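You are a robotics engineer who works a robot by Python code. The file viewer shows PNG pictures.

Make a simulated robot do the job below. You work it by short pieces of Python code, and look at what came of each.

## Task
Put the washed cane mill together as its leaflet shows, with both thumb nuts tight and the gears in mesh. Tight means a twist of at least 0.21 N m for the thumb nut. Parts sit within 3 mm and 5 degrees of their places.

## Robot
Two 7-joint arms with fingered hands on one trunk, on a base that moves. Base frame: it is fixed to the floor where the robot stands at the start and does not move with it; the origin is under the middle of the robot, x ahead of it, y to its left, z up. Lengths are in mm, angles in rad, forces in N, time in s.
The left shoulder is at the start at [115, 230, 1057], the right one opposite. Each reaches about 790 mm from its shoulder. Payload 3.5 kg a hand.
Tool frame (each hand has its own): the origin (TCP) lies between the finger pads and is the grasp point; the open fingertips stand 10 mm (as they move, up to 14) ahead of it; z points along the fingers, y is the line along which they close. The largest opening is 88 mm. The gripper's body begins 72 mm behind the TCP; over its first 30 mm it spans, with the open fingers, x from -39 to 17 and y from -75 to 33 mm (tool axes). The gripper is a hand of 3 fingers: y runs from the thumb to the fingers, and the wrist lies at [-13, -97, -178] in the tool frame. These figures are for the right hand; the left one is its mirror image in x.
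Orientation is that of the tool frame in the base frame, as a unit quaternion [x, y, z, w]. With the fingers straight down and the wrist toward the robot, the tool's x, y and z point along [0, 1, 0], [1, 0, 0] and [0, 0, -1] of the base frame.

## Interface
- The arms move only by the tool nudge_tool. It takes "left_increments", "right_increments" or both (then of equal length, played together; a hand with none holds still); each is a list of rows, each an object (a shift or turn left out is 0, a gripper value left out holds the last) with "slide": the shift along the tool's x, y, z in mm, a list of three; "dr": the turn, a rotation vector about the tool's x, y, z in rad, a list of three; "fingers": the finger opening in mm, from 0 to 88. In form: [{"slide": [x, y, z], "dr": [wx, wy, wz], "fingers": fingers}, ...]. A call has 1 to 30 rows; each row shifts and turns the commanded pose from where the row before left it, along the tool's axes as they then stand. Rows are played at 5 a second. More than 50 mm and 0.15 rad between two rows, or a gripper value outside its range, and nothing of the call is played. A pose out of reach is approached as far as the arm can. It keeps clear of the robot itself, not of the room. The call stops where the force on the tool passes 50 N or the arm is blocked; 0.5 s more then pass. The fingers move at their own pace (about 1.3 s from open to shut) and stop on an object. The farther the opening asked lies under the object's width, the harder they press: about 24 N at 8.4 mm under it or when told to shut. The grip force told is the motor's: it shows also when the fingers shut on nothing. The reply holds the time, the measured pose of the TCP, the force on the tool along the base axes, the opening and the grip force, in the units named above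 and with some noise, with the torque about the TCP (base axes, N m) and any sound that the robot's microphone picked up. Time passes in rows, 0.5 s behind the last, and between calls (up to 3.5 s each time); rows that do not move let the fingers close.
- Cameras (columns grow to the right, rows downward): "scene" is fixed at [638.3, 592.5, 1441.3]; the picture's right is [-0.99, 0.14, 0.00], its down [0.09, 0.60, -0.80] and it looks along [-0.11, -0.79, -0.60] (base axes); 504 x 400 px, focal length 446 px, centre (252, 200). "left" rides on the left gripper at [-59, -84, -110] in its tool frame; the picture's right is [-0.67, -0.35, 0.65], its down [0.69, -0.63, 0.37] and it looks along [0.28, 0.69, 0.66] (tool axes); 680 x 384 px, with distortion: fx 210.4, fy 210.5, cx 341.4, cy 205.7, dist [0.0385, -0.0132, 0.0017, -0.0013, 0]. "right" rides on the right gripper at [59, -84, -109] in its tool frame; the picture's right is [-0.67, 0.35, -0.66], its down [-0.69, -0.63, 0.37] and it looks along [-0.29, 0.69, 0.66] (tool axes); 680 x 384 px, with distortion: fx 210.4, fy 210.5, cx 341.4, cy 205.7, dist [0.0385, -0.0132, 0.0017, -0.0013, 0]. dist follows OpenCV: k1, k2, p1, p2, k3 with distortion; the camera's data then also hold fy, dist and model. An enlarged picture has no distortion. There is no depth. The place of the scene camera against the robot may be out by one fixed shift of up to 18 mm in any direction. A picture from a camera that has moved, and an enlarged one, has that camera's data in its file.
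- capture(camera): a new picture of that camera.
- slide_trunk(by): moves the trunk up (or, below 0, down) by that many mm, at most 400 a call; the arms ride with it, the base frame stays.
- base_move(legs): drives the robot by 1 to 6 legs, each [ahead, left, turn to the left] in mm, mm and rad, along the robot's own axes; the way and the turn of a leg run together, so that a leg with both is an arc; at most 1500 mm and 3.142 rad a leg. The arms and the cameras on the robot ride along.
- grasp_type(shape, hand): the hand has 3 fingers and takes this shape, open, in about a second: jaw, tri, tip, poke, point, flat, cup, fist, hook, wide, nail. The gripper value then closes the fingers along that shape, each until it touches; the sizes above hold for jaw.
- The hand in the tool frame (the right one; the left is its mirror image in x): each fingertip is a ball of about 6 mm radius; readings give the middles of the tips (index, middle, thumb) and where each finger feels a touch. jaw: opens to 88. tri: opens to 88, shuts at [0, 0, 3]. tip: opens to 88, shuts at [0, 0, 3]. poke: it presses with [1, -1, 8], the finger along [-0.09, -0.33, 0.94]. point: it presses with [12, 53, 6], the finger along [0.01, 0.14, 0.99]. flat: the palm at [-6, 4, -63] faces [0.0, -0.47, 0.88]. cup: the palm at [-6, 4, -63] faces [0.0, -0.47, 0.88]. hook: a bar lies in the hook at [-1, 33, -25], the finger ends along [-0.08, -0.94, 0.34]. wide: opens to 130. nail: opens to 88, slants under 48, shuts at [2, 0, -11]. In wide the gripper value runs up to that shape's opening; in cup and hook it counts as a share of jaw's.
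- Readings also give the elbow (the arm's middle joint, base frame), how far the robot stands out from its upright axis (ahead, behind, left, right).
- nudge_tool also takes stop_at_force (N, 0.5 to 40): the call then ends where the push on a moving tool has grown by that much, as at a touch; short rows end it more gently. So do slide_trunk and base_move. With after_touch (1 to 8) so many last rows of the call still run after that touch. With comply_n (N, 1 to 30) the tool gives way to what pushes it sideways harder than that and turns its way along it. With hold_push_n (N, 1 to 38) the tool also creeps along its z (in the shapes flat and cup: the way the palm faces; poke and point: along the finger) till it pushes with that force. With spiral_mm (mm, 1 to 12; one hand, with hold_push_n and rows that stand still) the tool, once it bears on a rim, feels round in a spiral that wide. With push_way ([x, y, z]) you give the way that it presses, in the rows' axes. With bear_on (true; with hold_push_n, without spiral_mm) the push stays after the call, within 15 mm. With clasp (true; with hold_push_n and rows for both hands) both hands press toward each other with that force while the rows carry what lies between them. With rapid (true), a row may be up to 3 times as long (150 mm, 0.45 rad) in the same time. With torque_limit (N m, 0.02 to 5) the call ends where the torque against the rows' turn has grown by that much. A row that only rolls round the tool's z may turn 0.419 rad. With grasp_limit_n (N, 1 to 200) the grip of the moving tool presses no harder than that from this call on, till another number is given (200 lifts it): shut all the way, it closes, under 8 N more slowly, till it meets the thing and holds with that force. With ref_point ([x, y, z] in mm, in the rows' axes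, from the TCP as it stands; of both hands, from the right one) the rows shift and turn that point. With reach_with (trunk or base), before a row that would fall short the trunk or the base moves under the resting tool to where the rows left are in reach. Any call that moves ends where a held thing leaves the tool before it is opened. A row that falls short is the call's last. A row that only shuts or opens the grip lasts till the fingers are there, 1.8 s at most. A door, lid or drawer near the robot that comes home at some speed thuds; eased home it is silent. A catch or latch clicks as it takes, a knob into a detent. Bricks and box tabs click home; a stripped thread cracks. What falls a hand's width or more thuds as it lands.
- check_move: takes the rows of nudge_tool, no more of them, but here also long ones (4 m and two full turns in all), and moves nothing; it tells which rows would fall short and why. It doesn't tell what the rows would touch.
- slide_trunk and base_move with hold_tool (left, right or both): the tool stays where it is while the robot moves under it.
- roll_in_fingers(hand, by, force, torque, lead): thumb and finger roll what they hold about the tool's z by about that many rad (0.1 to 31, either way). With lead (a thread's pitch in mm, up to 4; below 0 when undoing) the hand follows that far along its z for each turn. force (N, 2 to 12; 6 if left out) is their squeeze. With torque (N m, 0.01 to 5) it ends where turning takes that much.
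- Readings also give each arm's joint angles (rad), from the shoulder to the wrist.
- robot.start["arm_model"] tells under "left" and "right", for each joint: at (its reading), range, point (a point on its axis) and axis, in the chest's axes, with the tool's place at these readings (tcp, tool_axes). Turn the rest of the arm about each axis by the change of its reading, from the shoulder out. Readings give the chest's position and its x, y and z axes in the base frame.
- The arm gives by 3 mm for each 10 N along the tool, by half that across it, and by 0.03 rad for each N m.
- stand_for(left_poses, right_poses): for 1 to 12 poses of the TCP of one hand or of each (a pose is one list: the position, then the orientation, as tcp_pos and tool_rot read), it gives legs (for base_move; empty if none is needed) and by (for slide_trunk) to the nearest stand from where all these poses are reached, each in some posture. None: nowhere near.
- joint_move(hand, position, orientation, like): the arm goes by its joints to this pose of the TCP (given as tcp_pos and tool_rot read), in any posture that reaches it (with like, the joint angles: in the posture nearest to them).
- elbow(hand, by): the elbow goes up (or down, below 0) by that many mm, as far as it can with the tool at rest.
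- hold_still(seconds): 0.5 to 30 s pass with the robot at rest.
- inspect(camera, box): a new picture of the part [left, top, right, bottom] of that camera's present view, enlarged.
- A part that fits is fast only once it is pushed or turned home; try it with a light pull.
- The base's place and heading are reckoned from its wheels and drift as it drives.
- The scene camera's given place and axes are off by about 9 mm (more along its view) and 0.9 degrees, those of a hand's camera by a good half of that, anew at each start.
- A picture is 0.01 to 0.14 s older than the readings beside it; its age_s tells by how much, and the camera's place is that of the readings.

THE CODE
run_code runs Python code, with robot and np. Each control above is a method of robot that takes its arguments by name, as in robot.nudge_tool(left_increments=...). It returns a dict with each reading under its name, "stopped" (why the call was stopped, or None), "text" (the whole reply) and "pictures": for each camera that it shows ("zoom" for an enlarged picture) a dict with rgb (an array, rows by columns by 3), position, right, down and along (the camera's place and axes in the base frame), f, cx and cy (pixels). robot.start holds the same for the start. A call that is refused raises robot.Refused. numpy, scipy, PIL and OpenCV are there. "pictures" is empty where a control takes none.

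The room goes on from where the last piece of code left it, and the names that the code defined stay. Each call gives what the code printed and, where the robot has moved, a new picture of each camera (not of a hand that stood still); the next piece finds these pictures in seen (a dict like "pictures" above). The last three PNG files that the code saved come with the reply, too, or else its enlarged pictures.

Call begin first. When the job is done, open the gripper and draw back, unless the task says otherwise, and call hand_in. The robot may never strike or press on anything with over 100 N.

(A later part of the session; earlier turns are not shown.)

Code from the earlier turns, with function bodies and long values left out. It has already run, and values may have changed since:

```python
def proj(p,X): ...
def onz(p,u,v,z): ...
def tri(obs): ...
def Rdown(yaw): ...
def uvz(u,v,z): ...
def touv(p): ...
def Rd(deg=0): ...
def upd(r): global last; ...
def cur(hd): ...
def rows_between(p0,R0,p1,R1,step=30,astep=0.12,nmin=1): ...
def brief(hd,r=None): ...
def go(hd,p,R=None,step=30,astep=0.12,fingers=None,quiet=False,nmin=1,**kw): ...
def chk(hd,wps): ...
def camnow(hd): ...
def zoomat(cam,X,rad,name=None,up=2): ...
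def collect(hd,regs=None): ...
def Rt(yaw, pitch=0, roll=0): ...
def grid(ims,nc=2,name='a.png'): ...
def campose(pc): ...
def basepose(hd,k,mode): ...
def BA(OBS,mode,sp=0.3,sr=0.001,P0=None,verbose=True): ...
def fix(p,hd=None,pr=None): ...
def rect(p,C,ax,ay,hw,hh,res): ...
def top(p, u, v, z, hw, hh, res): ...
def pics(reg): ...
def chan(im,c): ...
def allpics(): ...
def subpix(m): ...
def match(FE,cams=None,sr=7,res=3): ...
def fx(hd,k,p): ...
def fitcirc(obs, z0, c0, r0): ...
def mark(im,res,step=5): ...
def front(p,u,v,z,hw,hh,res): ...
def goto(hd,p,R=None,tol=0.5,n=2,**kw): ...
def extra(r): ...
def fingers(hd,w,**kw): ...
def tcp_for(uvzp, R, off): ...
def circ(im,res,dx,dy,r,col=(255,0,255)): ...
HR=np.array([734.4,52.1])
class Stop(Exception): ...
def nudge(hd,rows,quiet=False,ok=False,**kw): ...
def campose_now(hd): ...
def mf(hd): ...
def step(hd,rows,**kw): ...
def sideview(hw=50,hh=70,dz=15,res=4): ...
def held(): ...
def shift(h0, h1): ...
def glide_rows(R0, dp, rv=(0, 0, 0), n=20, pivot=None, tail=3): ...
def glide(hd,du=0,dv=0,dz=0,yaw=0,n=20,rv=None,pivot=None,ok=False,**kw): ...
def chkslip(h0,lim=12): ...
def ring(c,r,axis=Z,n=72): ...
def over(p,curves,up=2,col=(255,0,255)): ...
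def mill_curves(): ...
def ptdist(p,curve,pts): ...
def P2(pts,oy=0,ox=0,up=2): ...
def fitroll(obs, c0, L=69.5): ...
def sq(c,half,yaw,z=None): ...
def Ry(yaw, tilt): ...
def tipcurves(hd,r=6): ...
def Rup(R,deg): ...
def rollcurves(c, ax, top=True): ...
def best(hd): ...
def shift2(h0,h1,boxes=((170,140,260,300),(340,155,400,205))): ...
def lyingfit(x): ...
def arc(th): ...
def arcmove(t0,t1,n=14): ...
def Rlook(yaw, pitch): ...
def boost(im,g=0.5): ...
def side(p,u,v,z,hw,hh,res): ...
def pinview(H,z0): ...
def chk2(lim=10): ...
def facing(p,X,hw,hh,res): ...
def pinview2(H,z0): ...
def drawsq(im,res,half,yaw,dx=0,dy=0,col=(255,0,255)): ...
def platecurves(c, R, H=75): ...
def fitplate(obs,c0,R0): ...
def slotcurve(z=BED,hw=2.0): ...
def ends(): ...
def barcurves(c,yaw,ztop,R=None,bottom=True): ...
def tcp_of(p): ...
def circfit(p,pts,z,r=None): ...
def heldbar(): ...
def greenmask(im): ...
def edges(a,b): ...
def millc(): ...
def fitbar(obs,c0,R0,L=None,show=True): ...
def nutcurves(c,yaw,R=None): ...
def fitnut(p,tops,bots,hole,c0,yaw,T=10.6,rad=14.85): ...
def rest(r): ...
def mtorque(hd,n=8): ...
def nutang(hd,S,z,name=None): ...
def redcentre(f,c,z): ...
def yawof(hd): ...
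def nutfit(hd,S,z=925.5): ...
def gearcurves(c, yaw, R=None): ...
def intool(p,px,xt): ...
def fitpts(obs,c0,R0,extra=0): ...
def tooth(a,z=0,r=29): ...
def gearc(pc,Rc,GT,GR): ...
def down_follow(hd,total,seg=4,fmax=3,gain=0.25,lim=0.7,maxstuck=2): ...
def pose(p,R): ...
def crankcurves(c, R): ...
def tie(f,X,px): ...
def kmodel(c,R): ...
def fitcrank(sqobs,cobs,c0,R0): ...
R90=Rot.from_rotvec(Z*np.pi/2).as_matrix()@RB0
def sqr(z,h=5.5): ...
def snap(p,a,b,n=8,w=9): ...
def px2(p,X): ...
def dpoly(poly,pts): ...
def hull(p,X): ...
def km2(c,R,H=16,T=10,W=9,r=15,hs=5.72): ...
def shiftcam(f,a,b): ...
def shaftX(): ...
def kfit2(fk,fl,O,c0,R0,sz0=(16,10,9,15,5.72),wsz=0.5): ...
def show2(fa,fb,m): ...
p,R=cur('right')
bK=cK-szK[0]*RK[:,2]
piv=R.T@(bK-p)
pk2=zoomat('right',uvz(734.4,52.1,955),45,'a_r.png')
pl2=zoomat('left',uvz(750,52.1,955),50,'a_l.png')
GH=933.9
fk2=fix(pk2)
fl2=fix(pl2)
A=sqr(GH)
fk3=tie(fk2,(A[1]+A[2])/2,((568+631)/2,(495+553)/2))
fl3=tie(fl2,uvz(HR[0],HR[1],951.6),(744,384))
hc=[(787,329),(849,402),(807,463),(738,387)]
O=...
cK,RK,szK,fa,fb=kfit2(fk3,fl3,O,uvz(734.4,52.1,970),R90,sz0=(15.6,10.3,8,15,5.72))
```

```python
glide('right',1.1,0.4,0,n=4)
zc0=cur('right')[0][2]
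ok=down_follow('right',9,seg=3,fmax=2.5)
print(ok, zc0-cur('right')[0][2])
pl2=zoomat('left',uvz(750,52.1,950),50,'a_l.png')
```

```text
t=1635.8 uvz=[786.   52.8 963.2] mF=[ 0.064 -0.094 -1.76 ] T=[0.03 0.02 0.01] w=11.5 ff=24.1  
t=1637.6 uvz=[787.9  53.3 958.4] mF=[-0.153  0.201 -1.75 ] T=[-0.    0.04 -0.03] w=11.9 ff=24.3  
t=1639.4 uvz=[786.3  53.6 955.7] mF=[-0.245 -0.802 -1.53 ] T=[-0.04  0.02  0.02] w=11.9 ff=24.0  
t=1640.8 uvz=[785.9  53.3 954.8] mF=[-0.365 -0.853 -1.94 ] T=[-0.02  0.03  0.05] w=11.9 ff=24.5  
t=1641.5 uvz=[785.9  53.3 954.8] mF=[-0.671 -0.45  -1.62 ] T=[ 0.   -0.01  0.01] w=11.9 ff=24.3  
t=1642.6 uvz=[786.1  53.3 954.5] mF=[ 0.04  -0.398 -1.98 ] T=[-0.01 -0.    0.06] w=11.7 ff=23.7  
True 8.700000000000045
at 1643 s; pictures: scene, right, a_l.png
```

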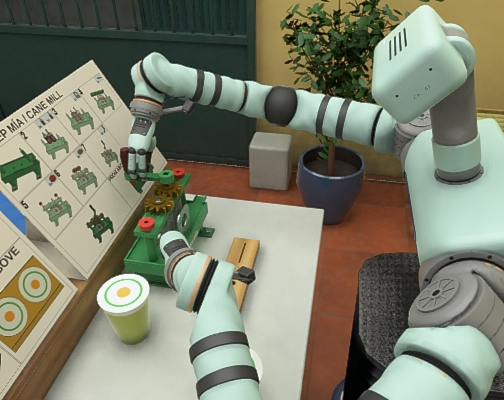

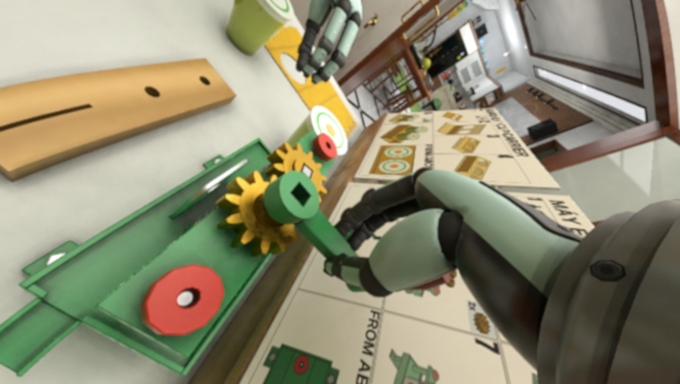

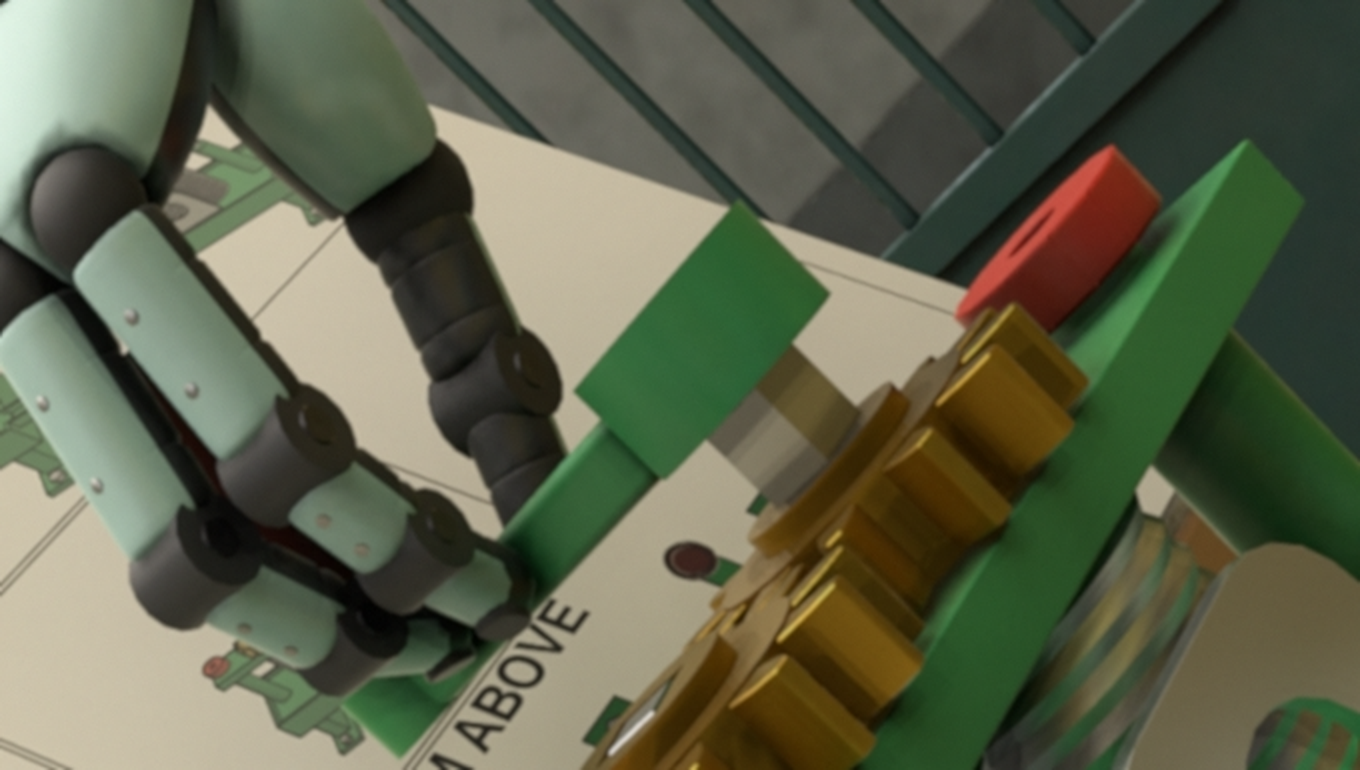

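```python
ok=down_follow('right',14.5,seg=3.5,fmax=2.5)
print(ok, zc0-cur('right')[0][2])
pl2=zoomat('left',uvz(750,52.1,945),50,'a_l.png')
pk2=zoomat('right',uvz(734.4,52.1,940),45,'a_r.png')
```

```text
t=1644.5 uvz=[786.7  52.7 950.7] mF=[ 0.066 -0.474 -1.8  ] T=[-0.    0.01  0.03] w=11.7 ff=24.1  
t=1646.5 uvz=[786.8  53.9 945.9] mF=[ 1.147 -1.912 -1.35 ] T=[-0.04  0.04  0.01] w=11.7 ff=23.7 stopped in row 8 (right hand): the force on the tool changed by as much as was asked; the commanded pose now lies on the row's line, as far along as the tool got 
    F [ 1.126 -1.011 -1.25 ]
t=1647.7 uvz=[786.8  53.9 945.9] mF=[ 0.919 -0.839 -1.21 ] T=[0.   0.02 0.02] w=11.7 ff=23.8  
t=1649.5 uvz=[786.   53.2 944.8] mF=None T=[-0.03 -0.01  0.03] w=11.8 ff=24.0 stopped in row 6 (right hand): the force on the tool changed by as much as was asked; the commanded pose now lies on the row's line, as far along as the tool got 
    F [ 1.225 -0.618  0.03 ]
t=1650.8 uvz=[785.9  53.7 944.9] mF=[ 1.573 -1.799 -0.45 ] T=[-0.03  0.04  0.05] w=11.8 ff=24.2  
t=1651.8 uvz=[785.8  53.4 944.9] mF=None T=[-0.02  0.03  0.04] w=11.7 ff=23.9 stopped in row 2 (right hand): the force on the tool changed by as much as was asked; the commanded pose now lies on the row's line, as far along as the tool got 
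    F [ 0.38  -1.054 -0.82 ]
t=1653.0 uvz=[785.8  53.4 944.9] mF=[ 0.109 -0.787 -0.77 ] T=[-0.03  0.02  0.05] w=11.7 ff=24.0  
t=1654.6 uvz=[785.7  53.3 944.5] mF=None T=[0.01 0.03 0.03] w=11.7 ff=23.7 stopped in row 6 (right hand): the force on the tool changed by as much as was asked; the commanded pose now lies on the row's line, as far along as the tool got 
    F [-0.325 -1.093  0.39 ]
blocked
False 18.40000000000009
at 1655 s; pictures: scene, right, a_l.png, a_r.png
```

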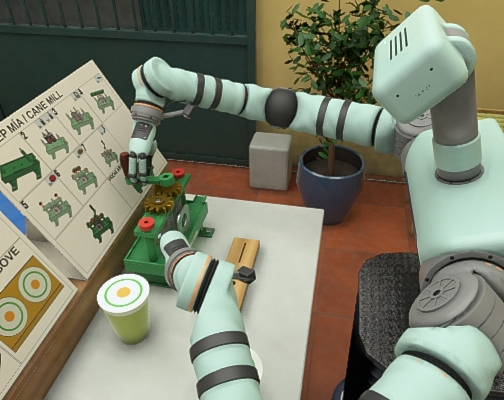

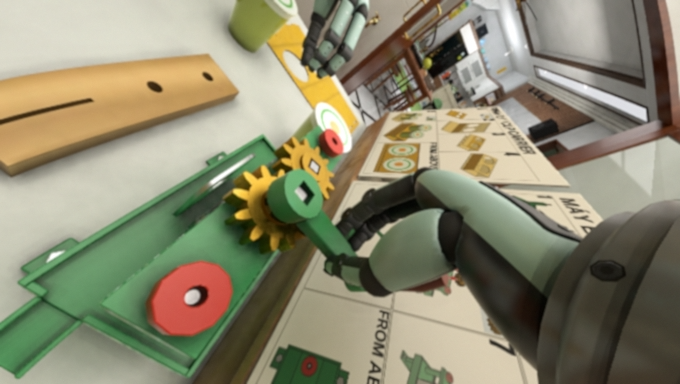

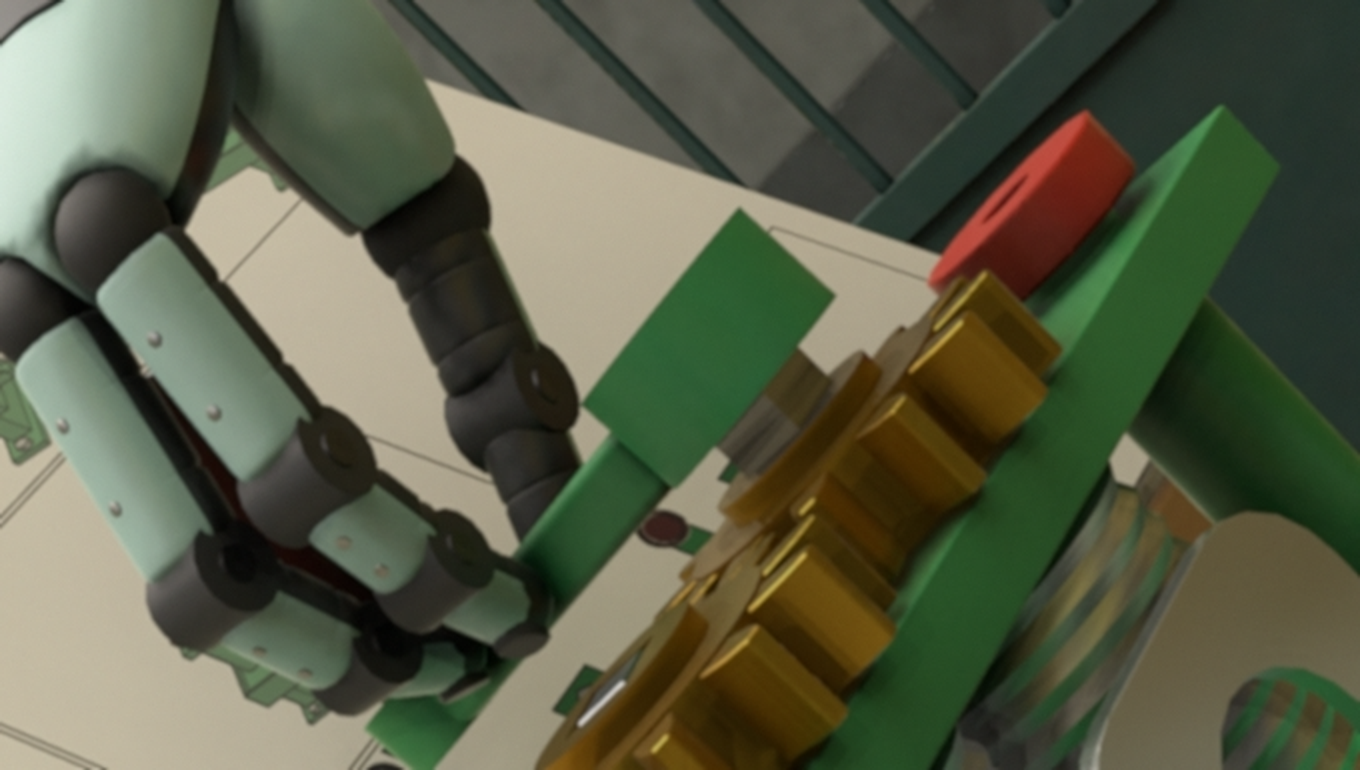

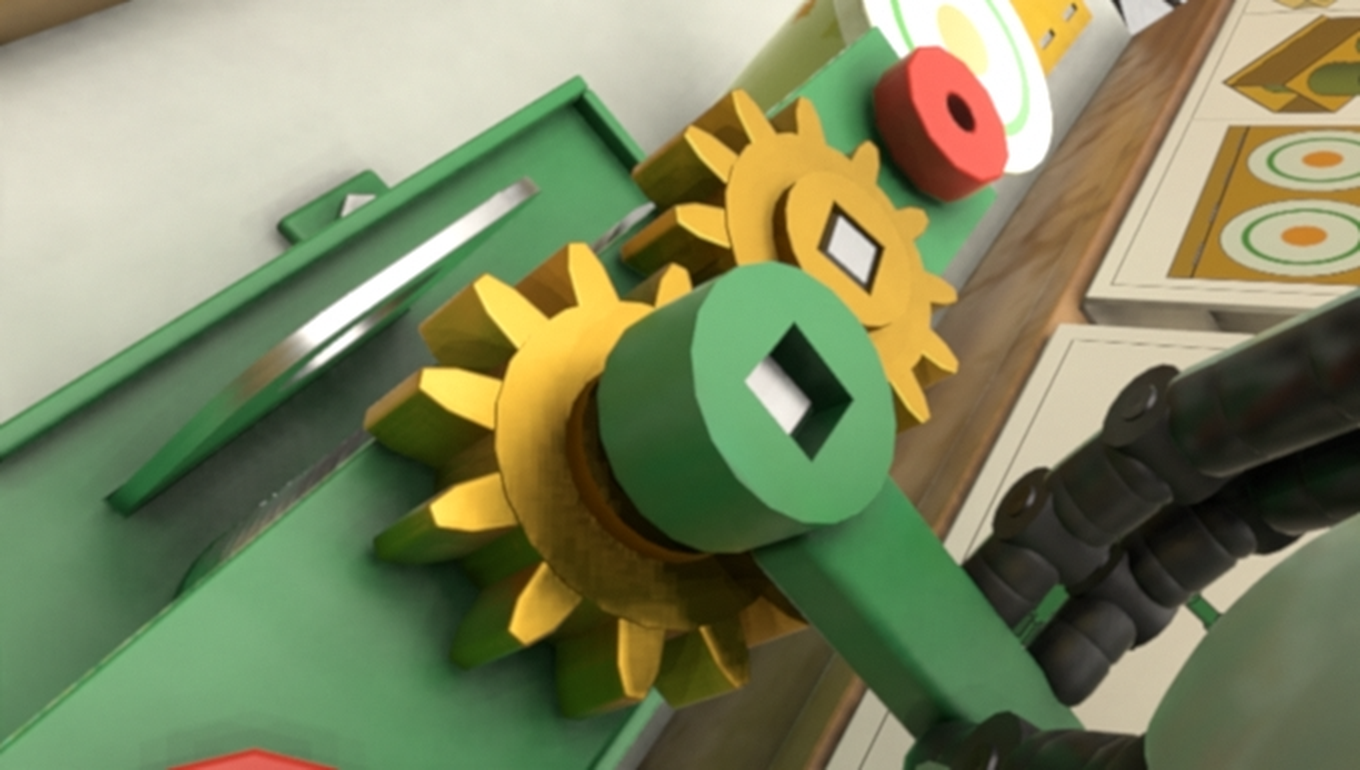

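```python
p,R=cur('right'); piv=R.T@(uvz(HR[0],HR[1],945)-p); print(piv)
glide('right',0,-0.3,0,rv=uvz(0,-0.035,0),pivot=piv,n=6)
z1=cur('right')[0][2]
ok=down_follow('right',7,seg=2.5,fmax=3)
print(ok, z1-cur('right')[0][2])
pl2=zoomat('left',uvz(750,52.1,945),50,'a_l.png')
pk2=zoomat('right',uvz(734.4,52.1,940),45,'a_r.png')
```

```text
[51.211 -1.484 -6.632]
t=1657.0 uvz=[786.2  53.3 946.7] mF=[ 0.195 -0.916 -1.68 ] T=[-0.03  0.02  0.03] w=11.5 ff=23.8  
t=1658.6 uvz=[784.8  52.8 944.2] mF=None T=[0.02 0.02 0.01] w=11.0 ff=24.1 stopped in row 5 (right hand): the force on the tool changed by as much as was asked; the commanded pose now lies on the row's line, as far along as the tool got 
    F [1.767 0.58  0.08 ]
t=1659.8 uvz=[785.1  52.4 944.4] mF=[ 1.248  1.175 -0.67 ] T=[0.02 0.02 0.01] w=11.2 ff=24.0  
t=1661.6 uvz=[786.8  53.5 943.7] mF=None T=[-0.04  0.04 -0.01] w=11.2 ff=24.5 stopped in row 6 (right hand): the force on the tool changed by as much as was asked; the commanded pose now lies on the row's line, as far along as the tool got 
    F [ 2.352 -0.393  0.56 ]
t=1662.7 uvz=[786.8  53.5 943.8] mF=[ 2.151 -0.081  0.84 ] T=[-0.03  0.02 -0.01] w=11.2 ff=24.0  
t=1664.1 uvz=[787.1  53.6 943.7] mF=None T=[0.03 0.06 0.03] w=11.2 ff=24.6 stopped in row 4 (right hand): the force on the tool changed by as much as was asked; the commanded pose now lies on the row's line, as far along as the tool got 
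    F [-1.316 -1.504  0.12 ]
blocked
False 2.900000000000091
at 1665 s; pictures: scene, a_l.png, a_r.png
```

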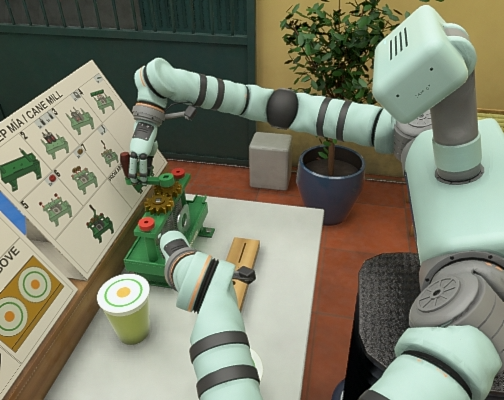

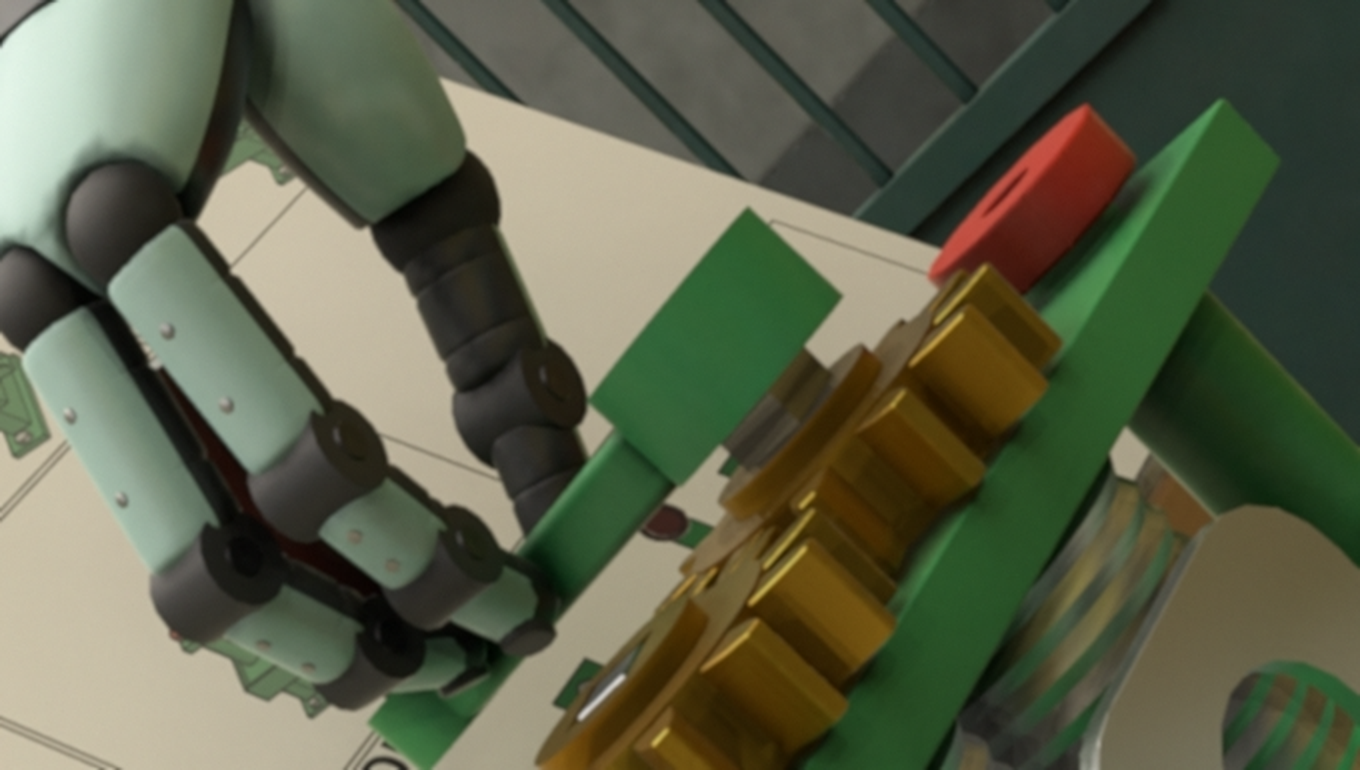

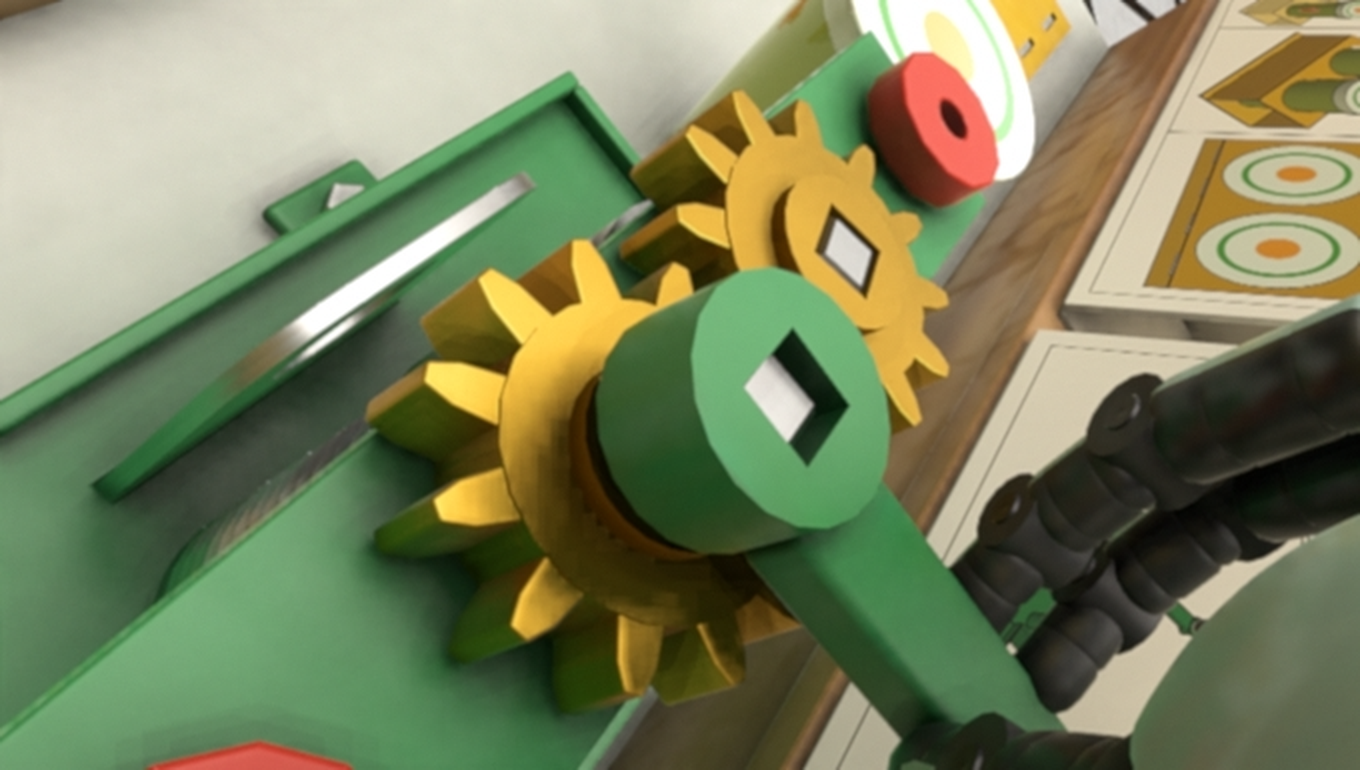

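```python
glide('right',0,-0.3,1.2,rv=uvz(0,-0.02,0),pivot=(0,0,0),n=4)
r=glide('right',0,0,-4.0,rv=uvz(0,-0.06,0),pivot=(0,0,0),n=16,stop_at_force=4,ok=True)
upd(robot.hold_still(seconds=0.5)); print(mf('right')); brief('right')
pl2=zoomat('left',uvz(750,52.1,945),50,'a_l.png')
pk2=zoomat('right',uvz(734.4,52.1,940),45,'a_r.png')
```

```text
t=1666.1 uvz=[786.4  52.9 944.7] mF=[-0.704 -0.694 -1.37 ] T=[0.01 0.03 0.06] w=11.2 ff=23.7  
t=1670.4 uvz=[786.1  52.7 941.8] mF=[-2.667 -0.791 -0.45 ] T=[-0.04  0.04  0.05] w=11.7 ff=23.4  
[-3.701 -0.298 -0.63 ]
t=1670.9 right uvz=[786.1  52.7 941.7] yaw=89.8 tilt=[13.3  4.1] F=[-3.2 -0.3 -1. ] T=[-0.02  0.03  0.03] w=11.7 ff=23.8 stop=None
at 1671 s; pictures: scene, right, a_l.png, a_r.png
```

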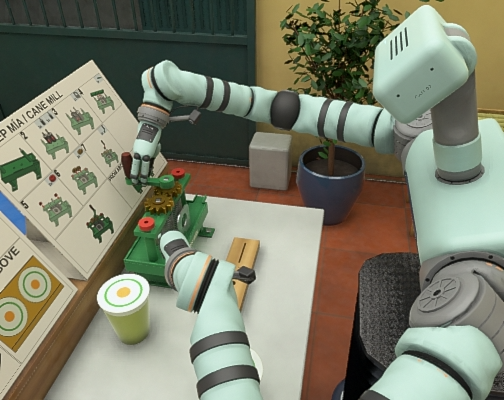

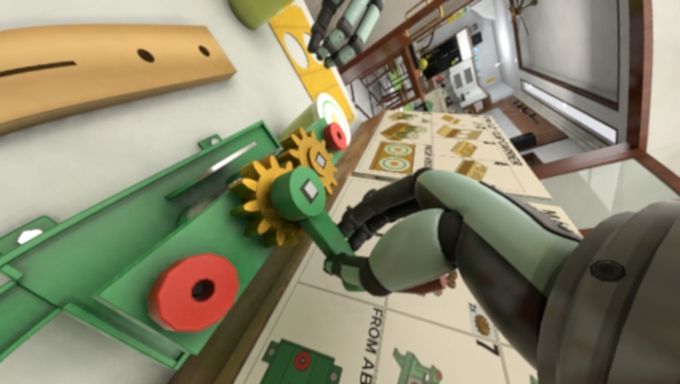

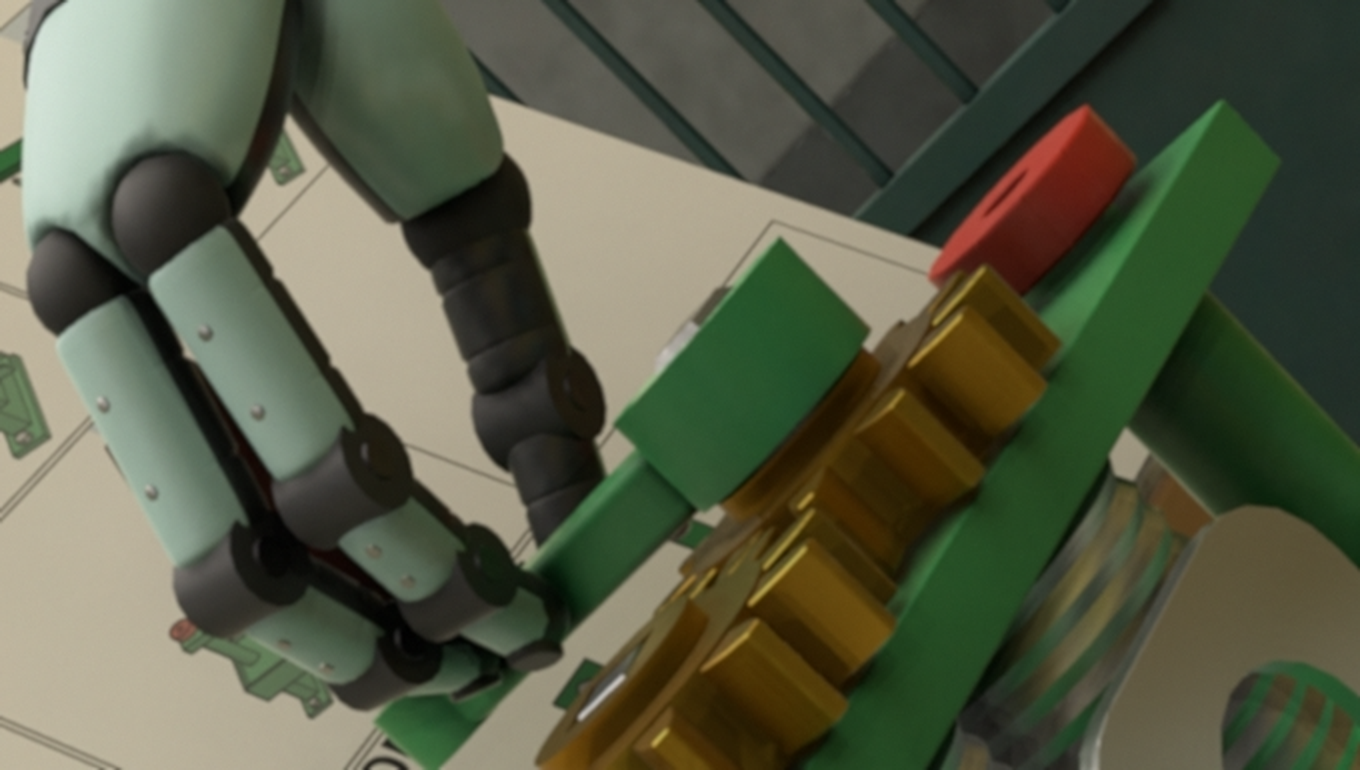

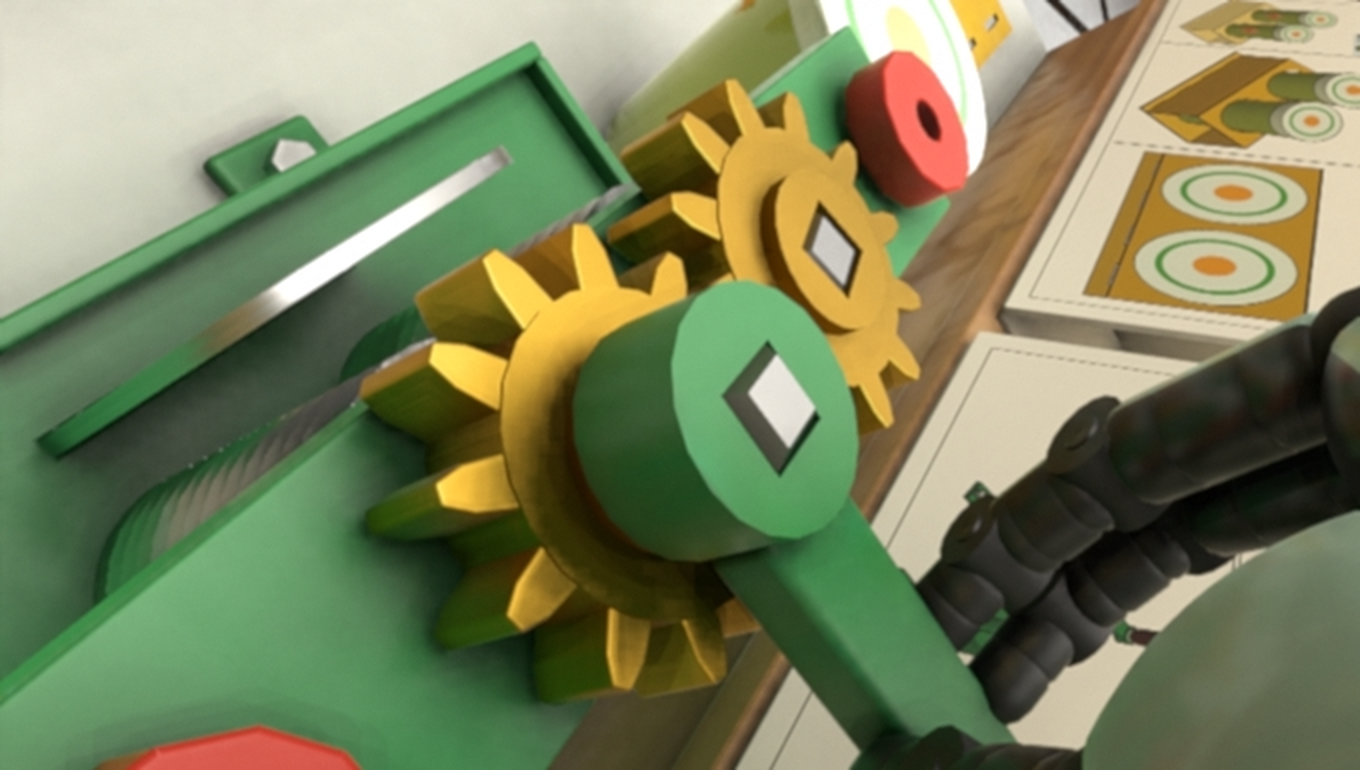

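```python
glide('right',-0.8,0,0,n=3)
step('right',[{'fingers':14},{},{'fingers':22},{},{'fingers':36},{},{}])
glide('right',-6,0,30,n=10,stop_at_force=4)
brief('right')
pl2=zoomat('left',uvz(765,52.1,960),70,'a_l.png')
pk2=zoomat('right',uvz(750,52.1,940),60,'a_r.png')
```

```text
t=1672.1 uvz=[785.9  53.2 940.3] mF=[-1.088 -0.465 -0.88 ] T=[0.03 0.02 0.03] w=11.7 ff=24.2  
t=1674.5 uvz=[785.9  53.5 939.9] mF=[-0.428  0.108 -0.18 ] T=[-0.03 -0.02 -0.03] w=36.3 ff=0.0  
t=1677.3 uvz=[780.3  53.4 970.6] mF=[-0.269 -0.017 -0.17 ] T=[-0.02  0.03  0.  ] w=36.3 ff=0.1  
t=1677.3 right uvz=[780.3  53.4 970.6] yaw=89.8 tilt=[13.3  4.1] F=[-0.5 -0.7  0.4] T=[-0.02  0.03  0.  ] w=36.3 ff=0.1 stop=None
at 1677 s; pictures: scene, right, a_l.png, a_r.png
```

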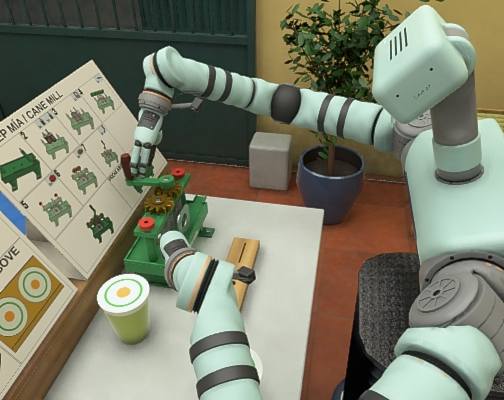

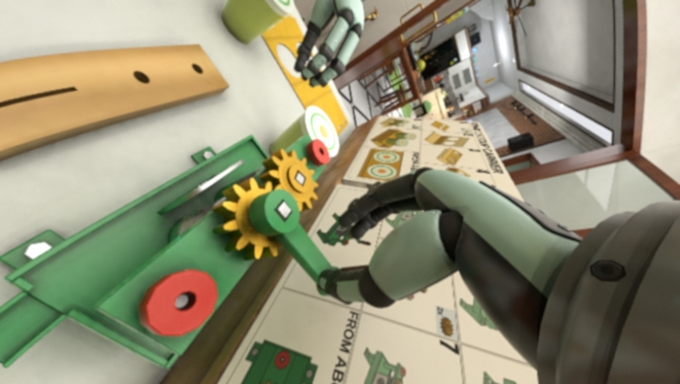

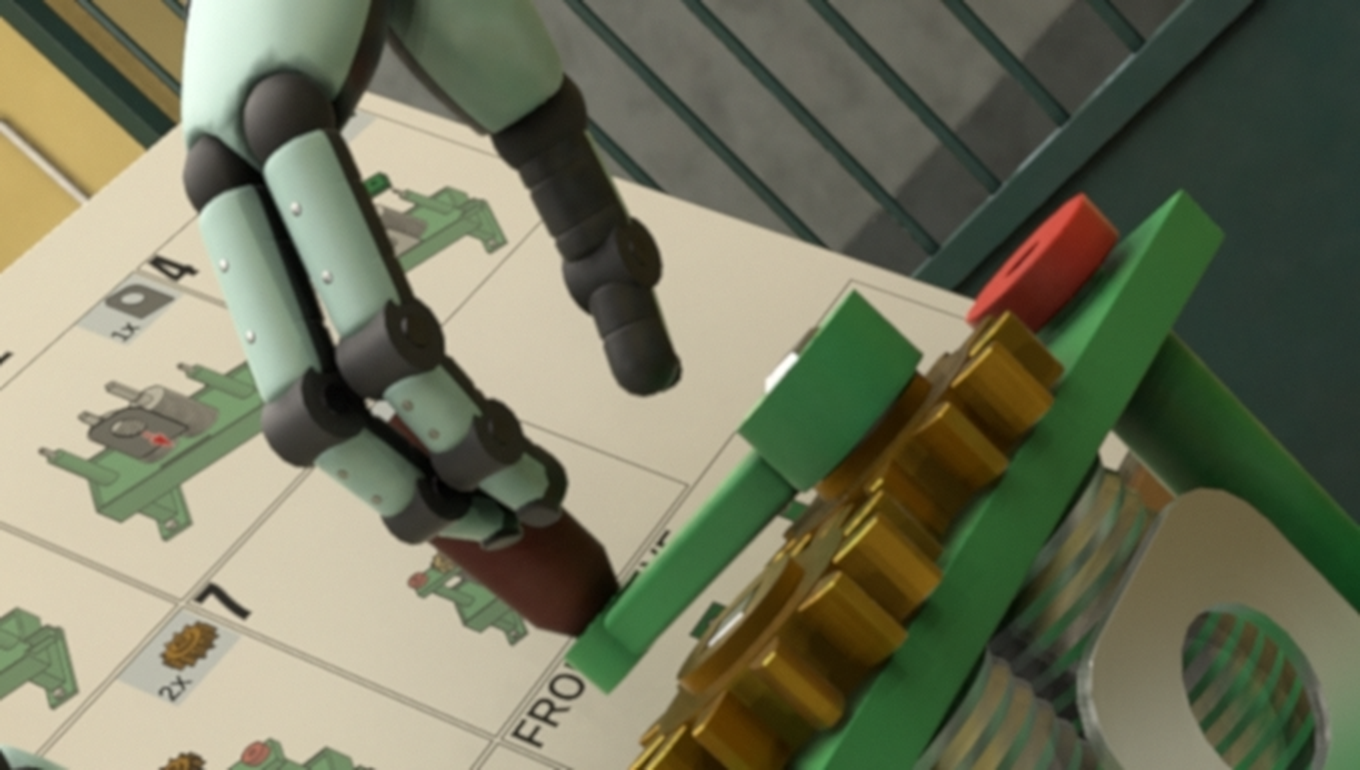

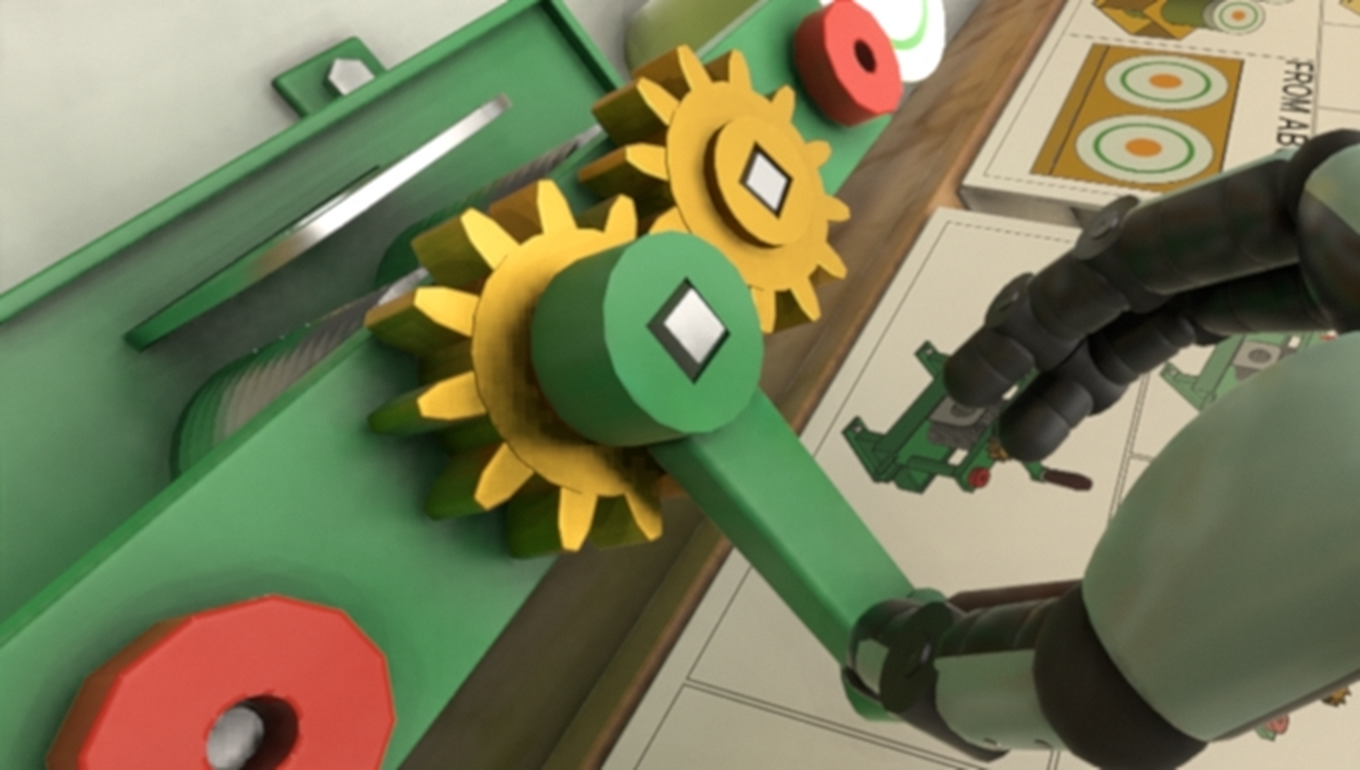

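```python
glide('right',-25,0,60,n=12,stop_at_force=5)
p,R=cur('right')
go('right',uvz(690,52,1050),Rt(90),quiet=True)
brief('right')
pl2=zoomat('left',uvz(755,70,900),130,'a_l.png')
pl3=zoomat('left',uvz(765,52,960),60,'b_l.png')
pk2=zoomat('right',uvz(745,75,920),110,'a_r.png')
```

```text
t=1681.3 uvz=[ 755.2   53.1 1031.5] mF=[ 0.158  0.033 -0.06 ] T=[-0.01 -0.   -0.01] w=36.3 ff=0.1  
t=1682.5 right uvz=[ 687.9   52.1 1048.5] yaw=89.9 tilt=[ 0.1 -0.1] F=[0.2 0.4 0.1] T=[0.01 0.   0.  ] w=36.3 ff=0.0 stop=None
at 1683 s; pictures: scene, right, a_l.png, b_l.png, a_r.png
```

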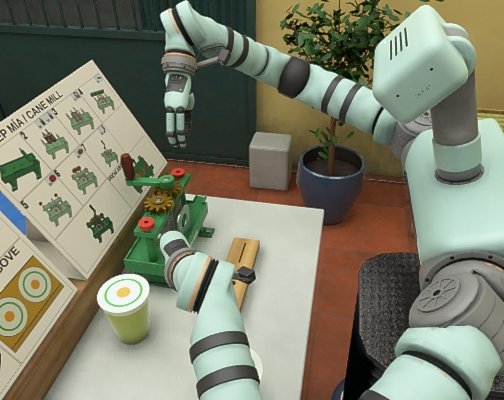

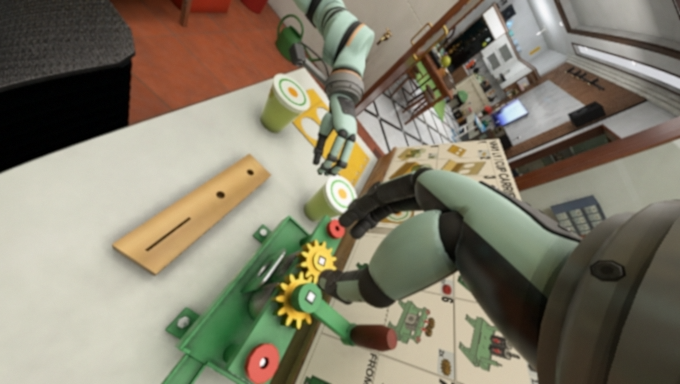

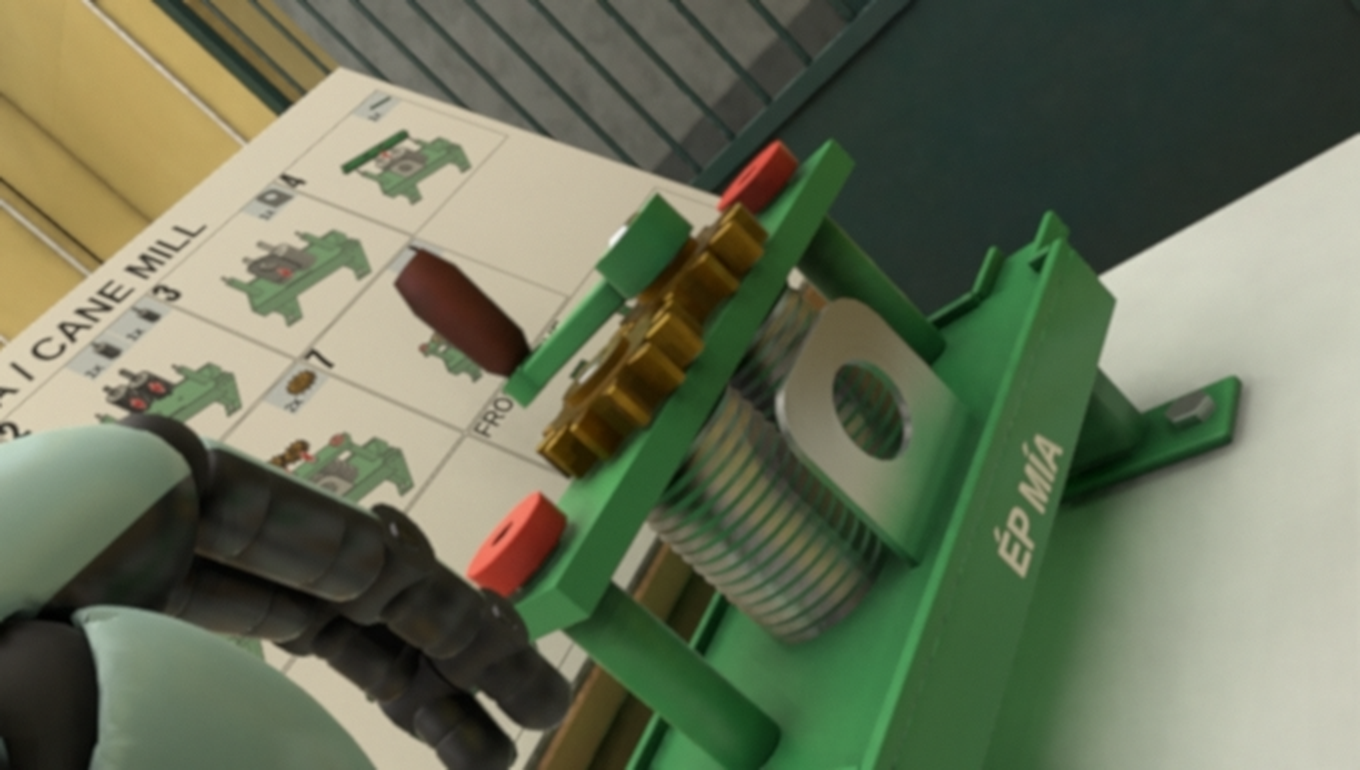

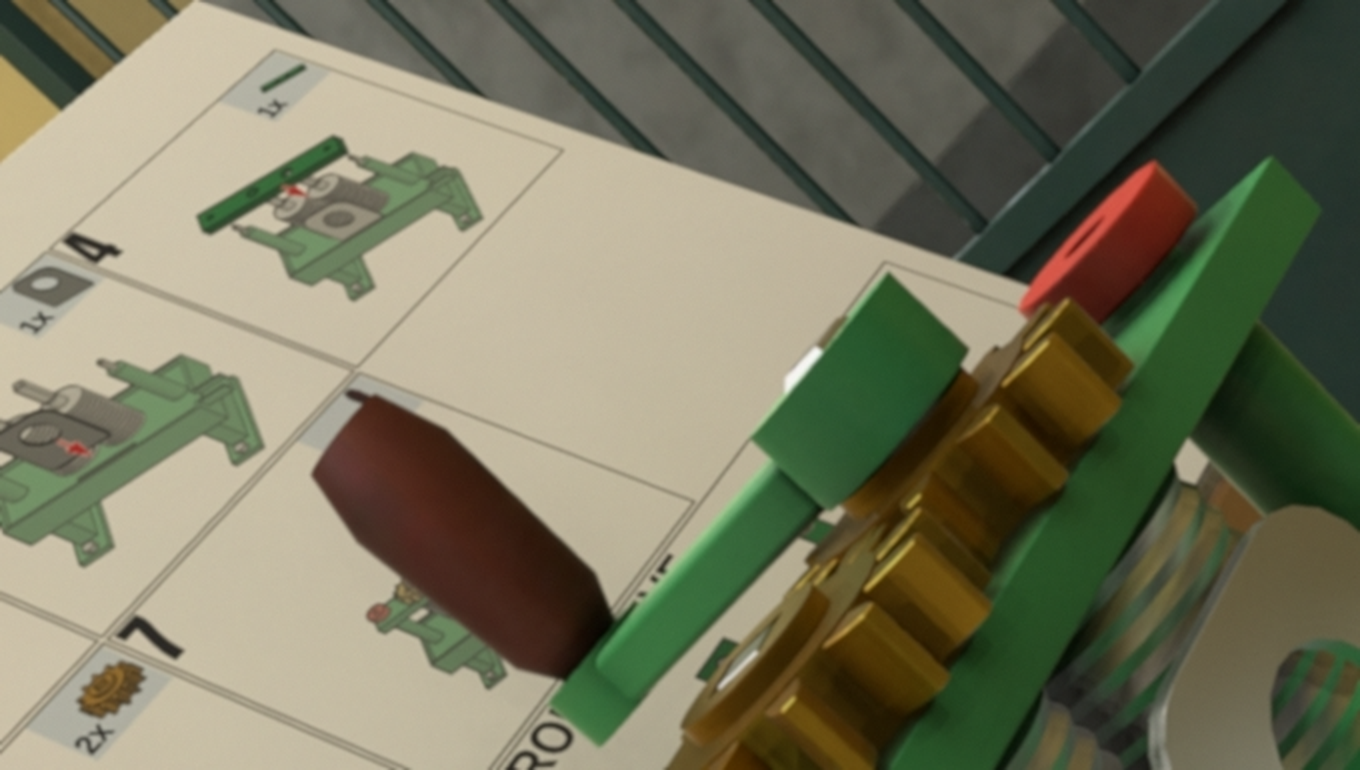

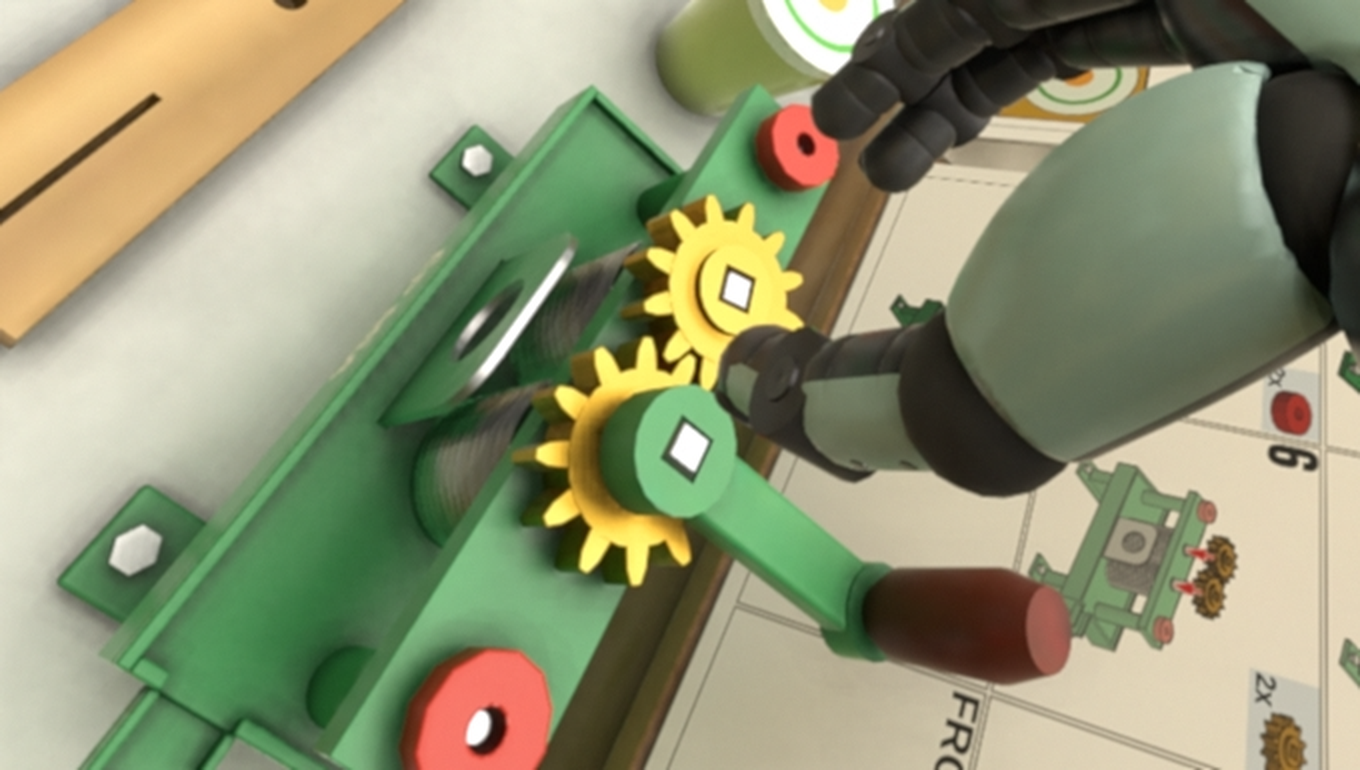

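```python
r=upd(robot.slide_trunk(by=110)); print(r['stopped']); brief('left'); brief('right')
print(touv(r['left_elbow']) if 'left_elbow' in r else [k for k in r])
```

```text
None
t=1684.4 left uvz=[ 657.2  253.  1024. ] yaw=-48.1 tilt=[ 19.  -21.5] F=[ 0.8 -0.4  0. ] T=[ 0.05 -0.05  0.03] w=19.6 ff=0.1 stop=None
t=1684.4 right uvz=[ 690.8   52.9 1158.9] yaw=89.9 tilt=[-0.3 -0.1] F=[1.  0.1 0.7] T=[ 0.01 -0.03  0.02] w=36.3 ff=0.0 stop=None
[ 367.807  613.073 1092.7  ]
at 1684 s; pictures: scene, right, left
```

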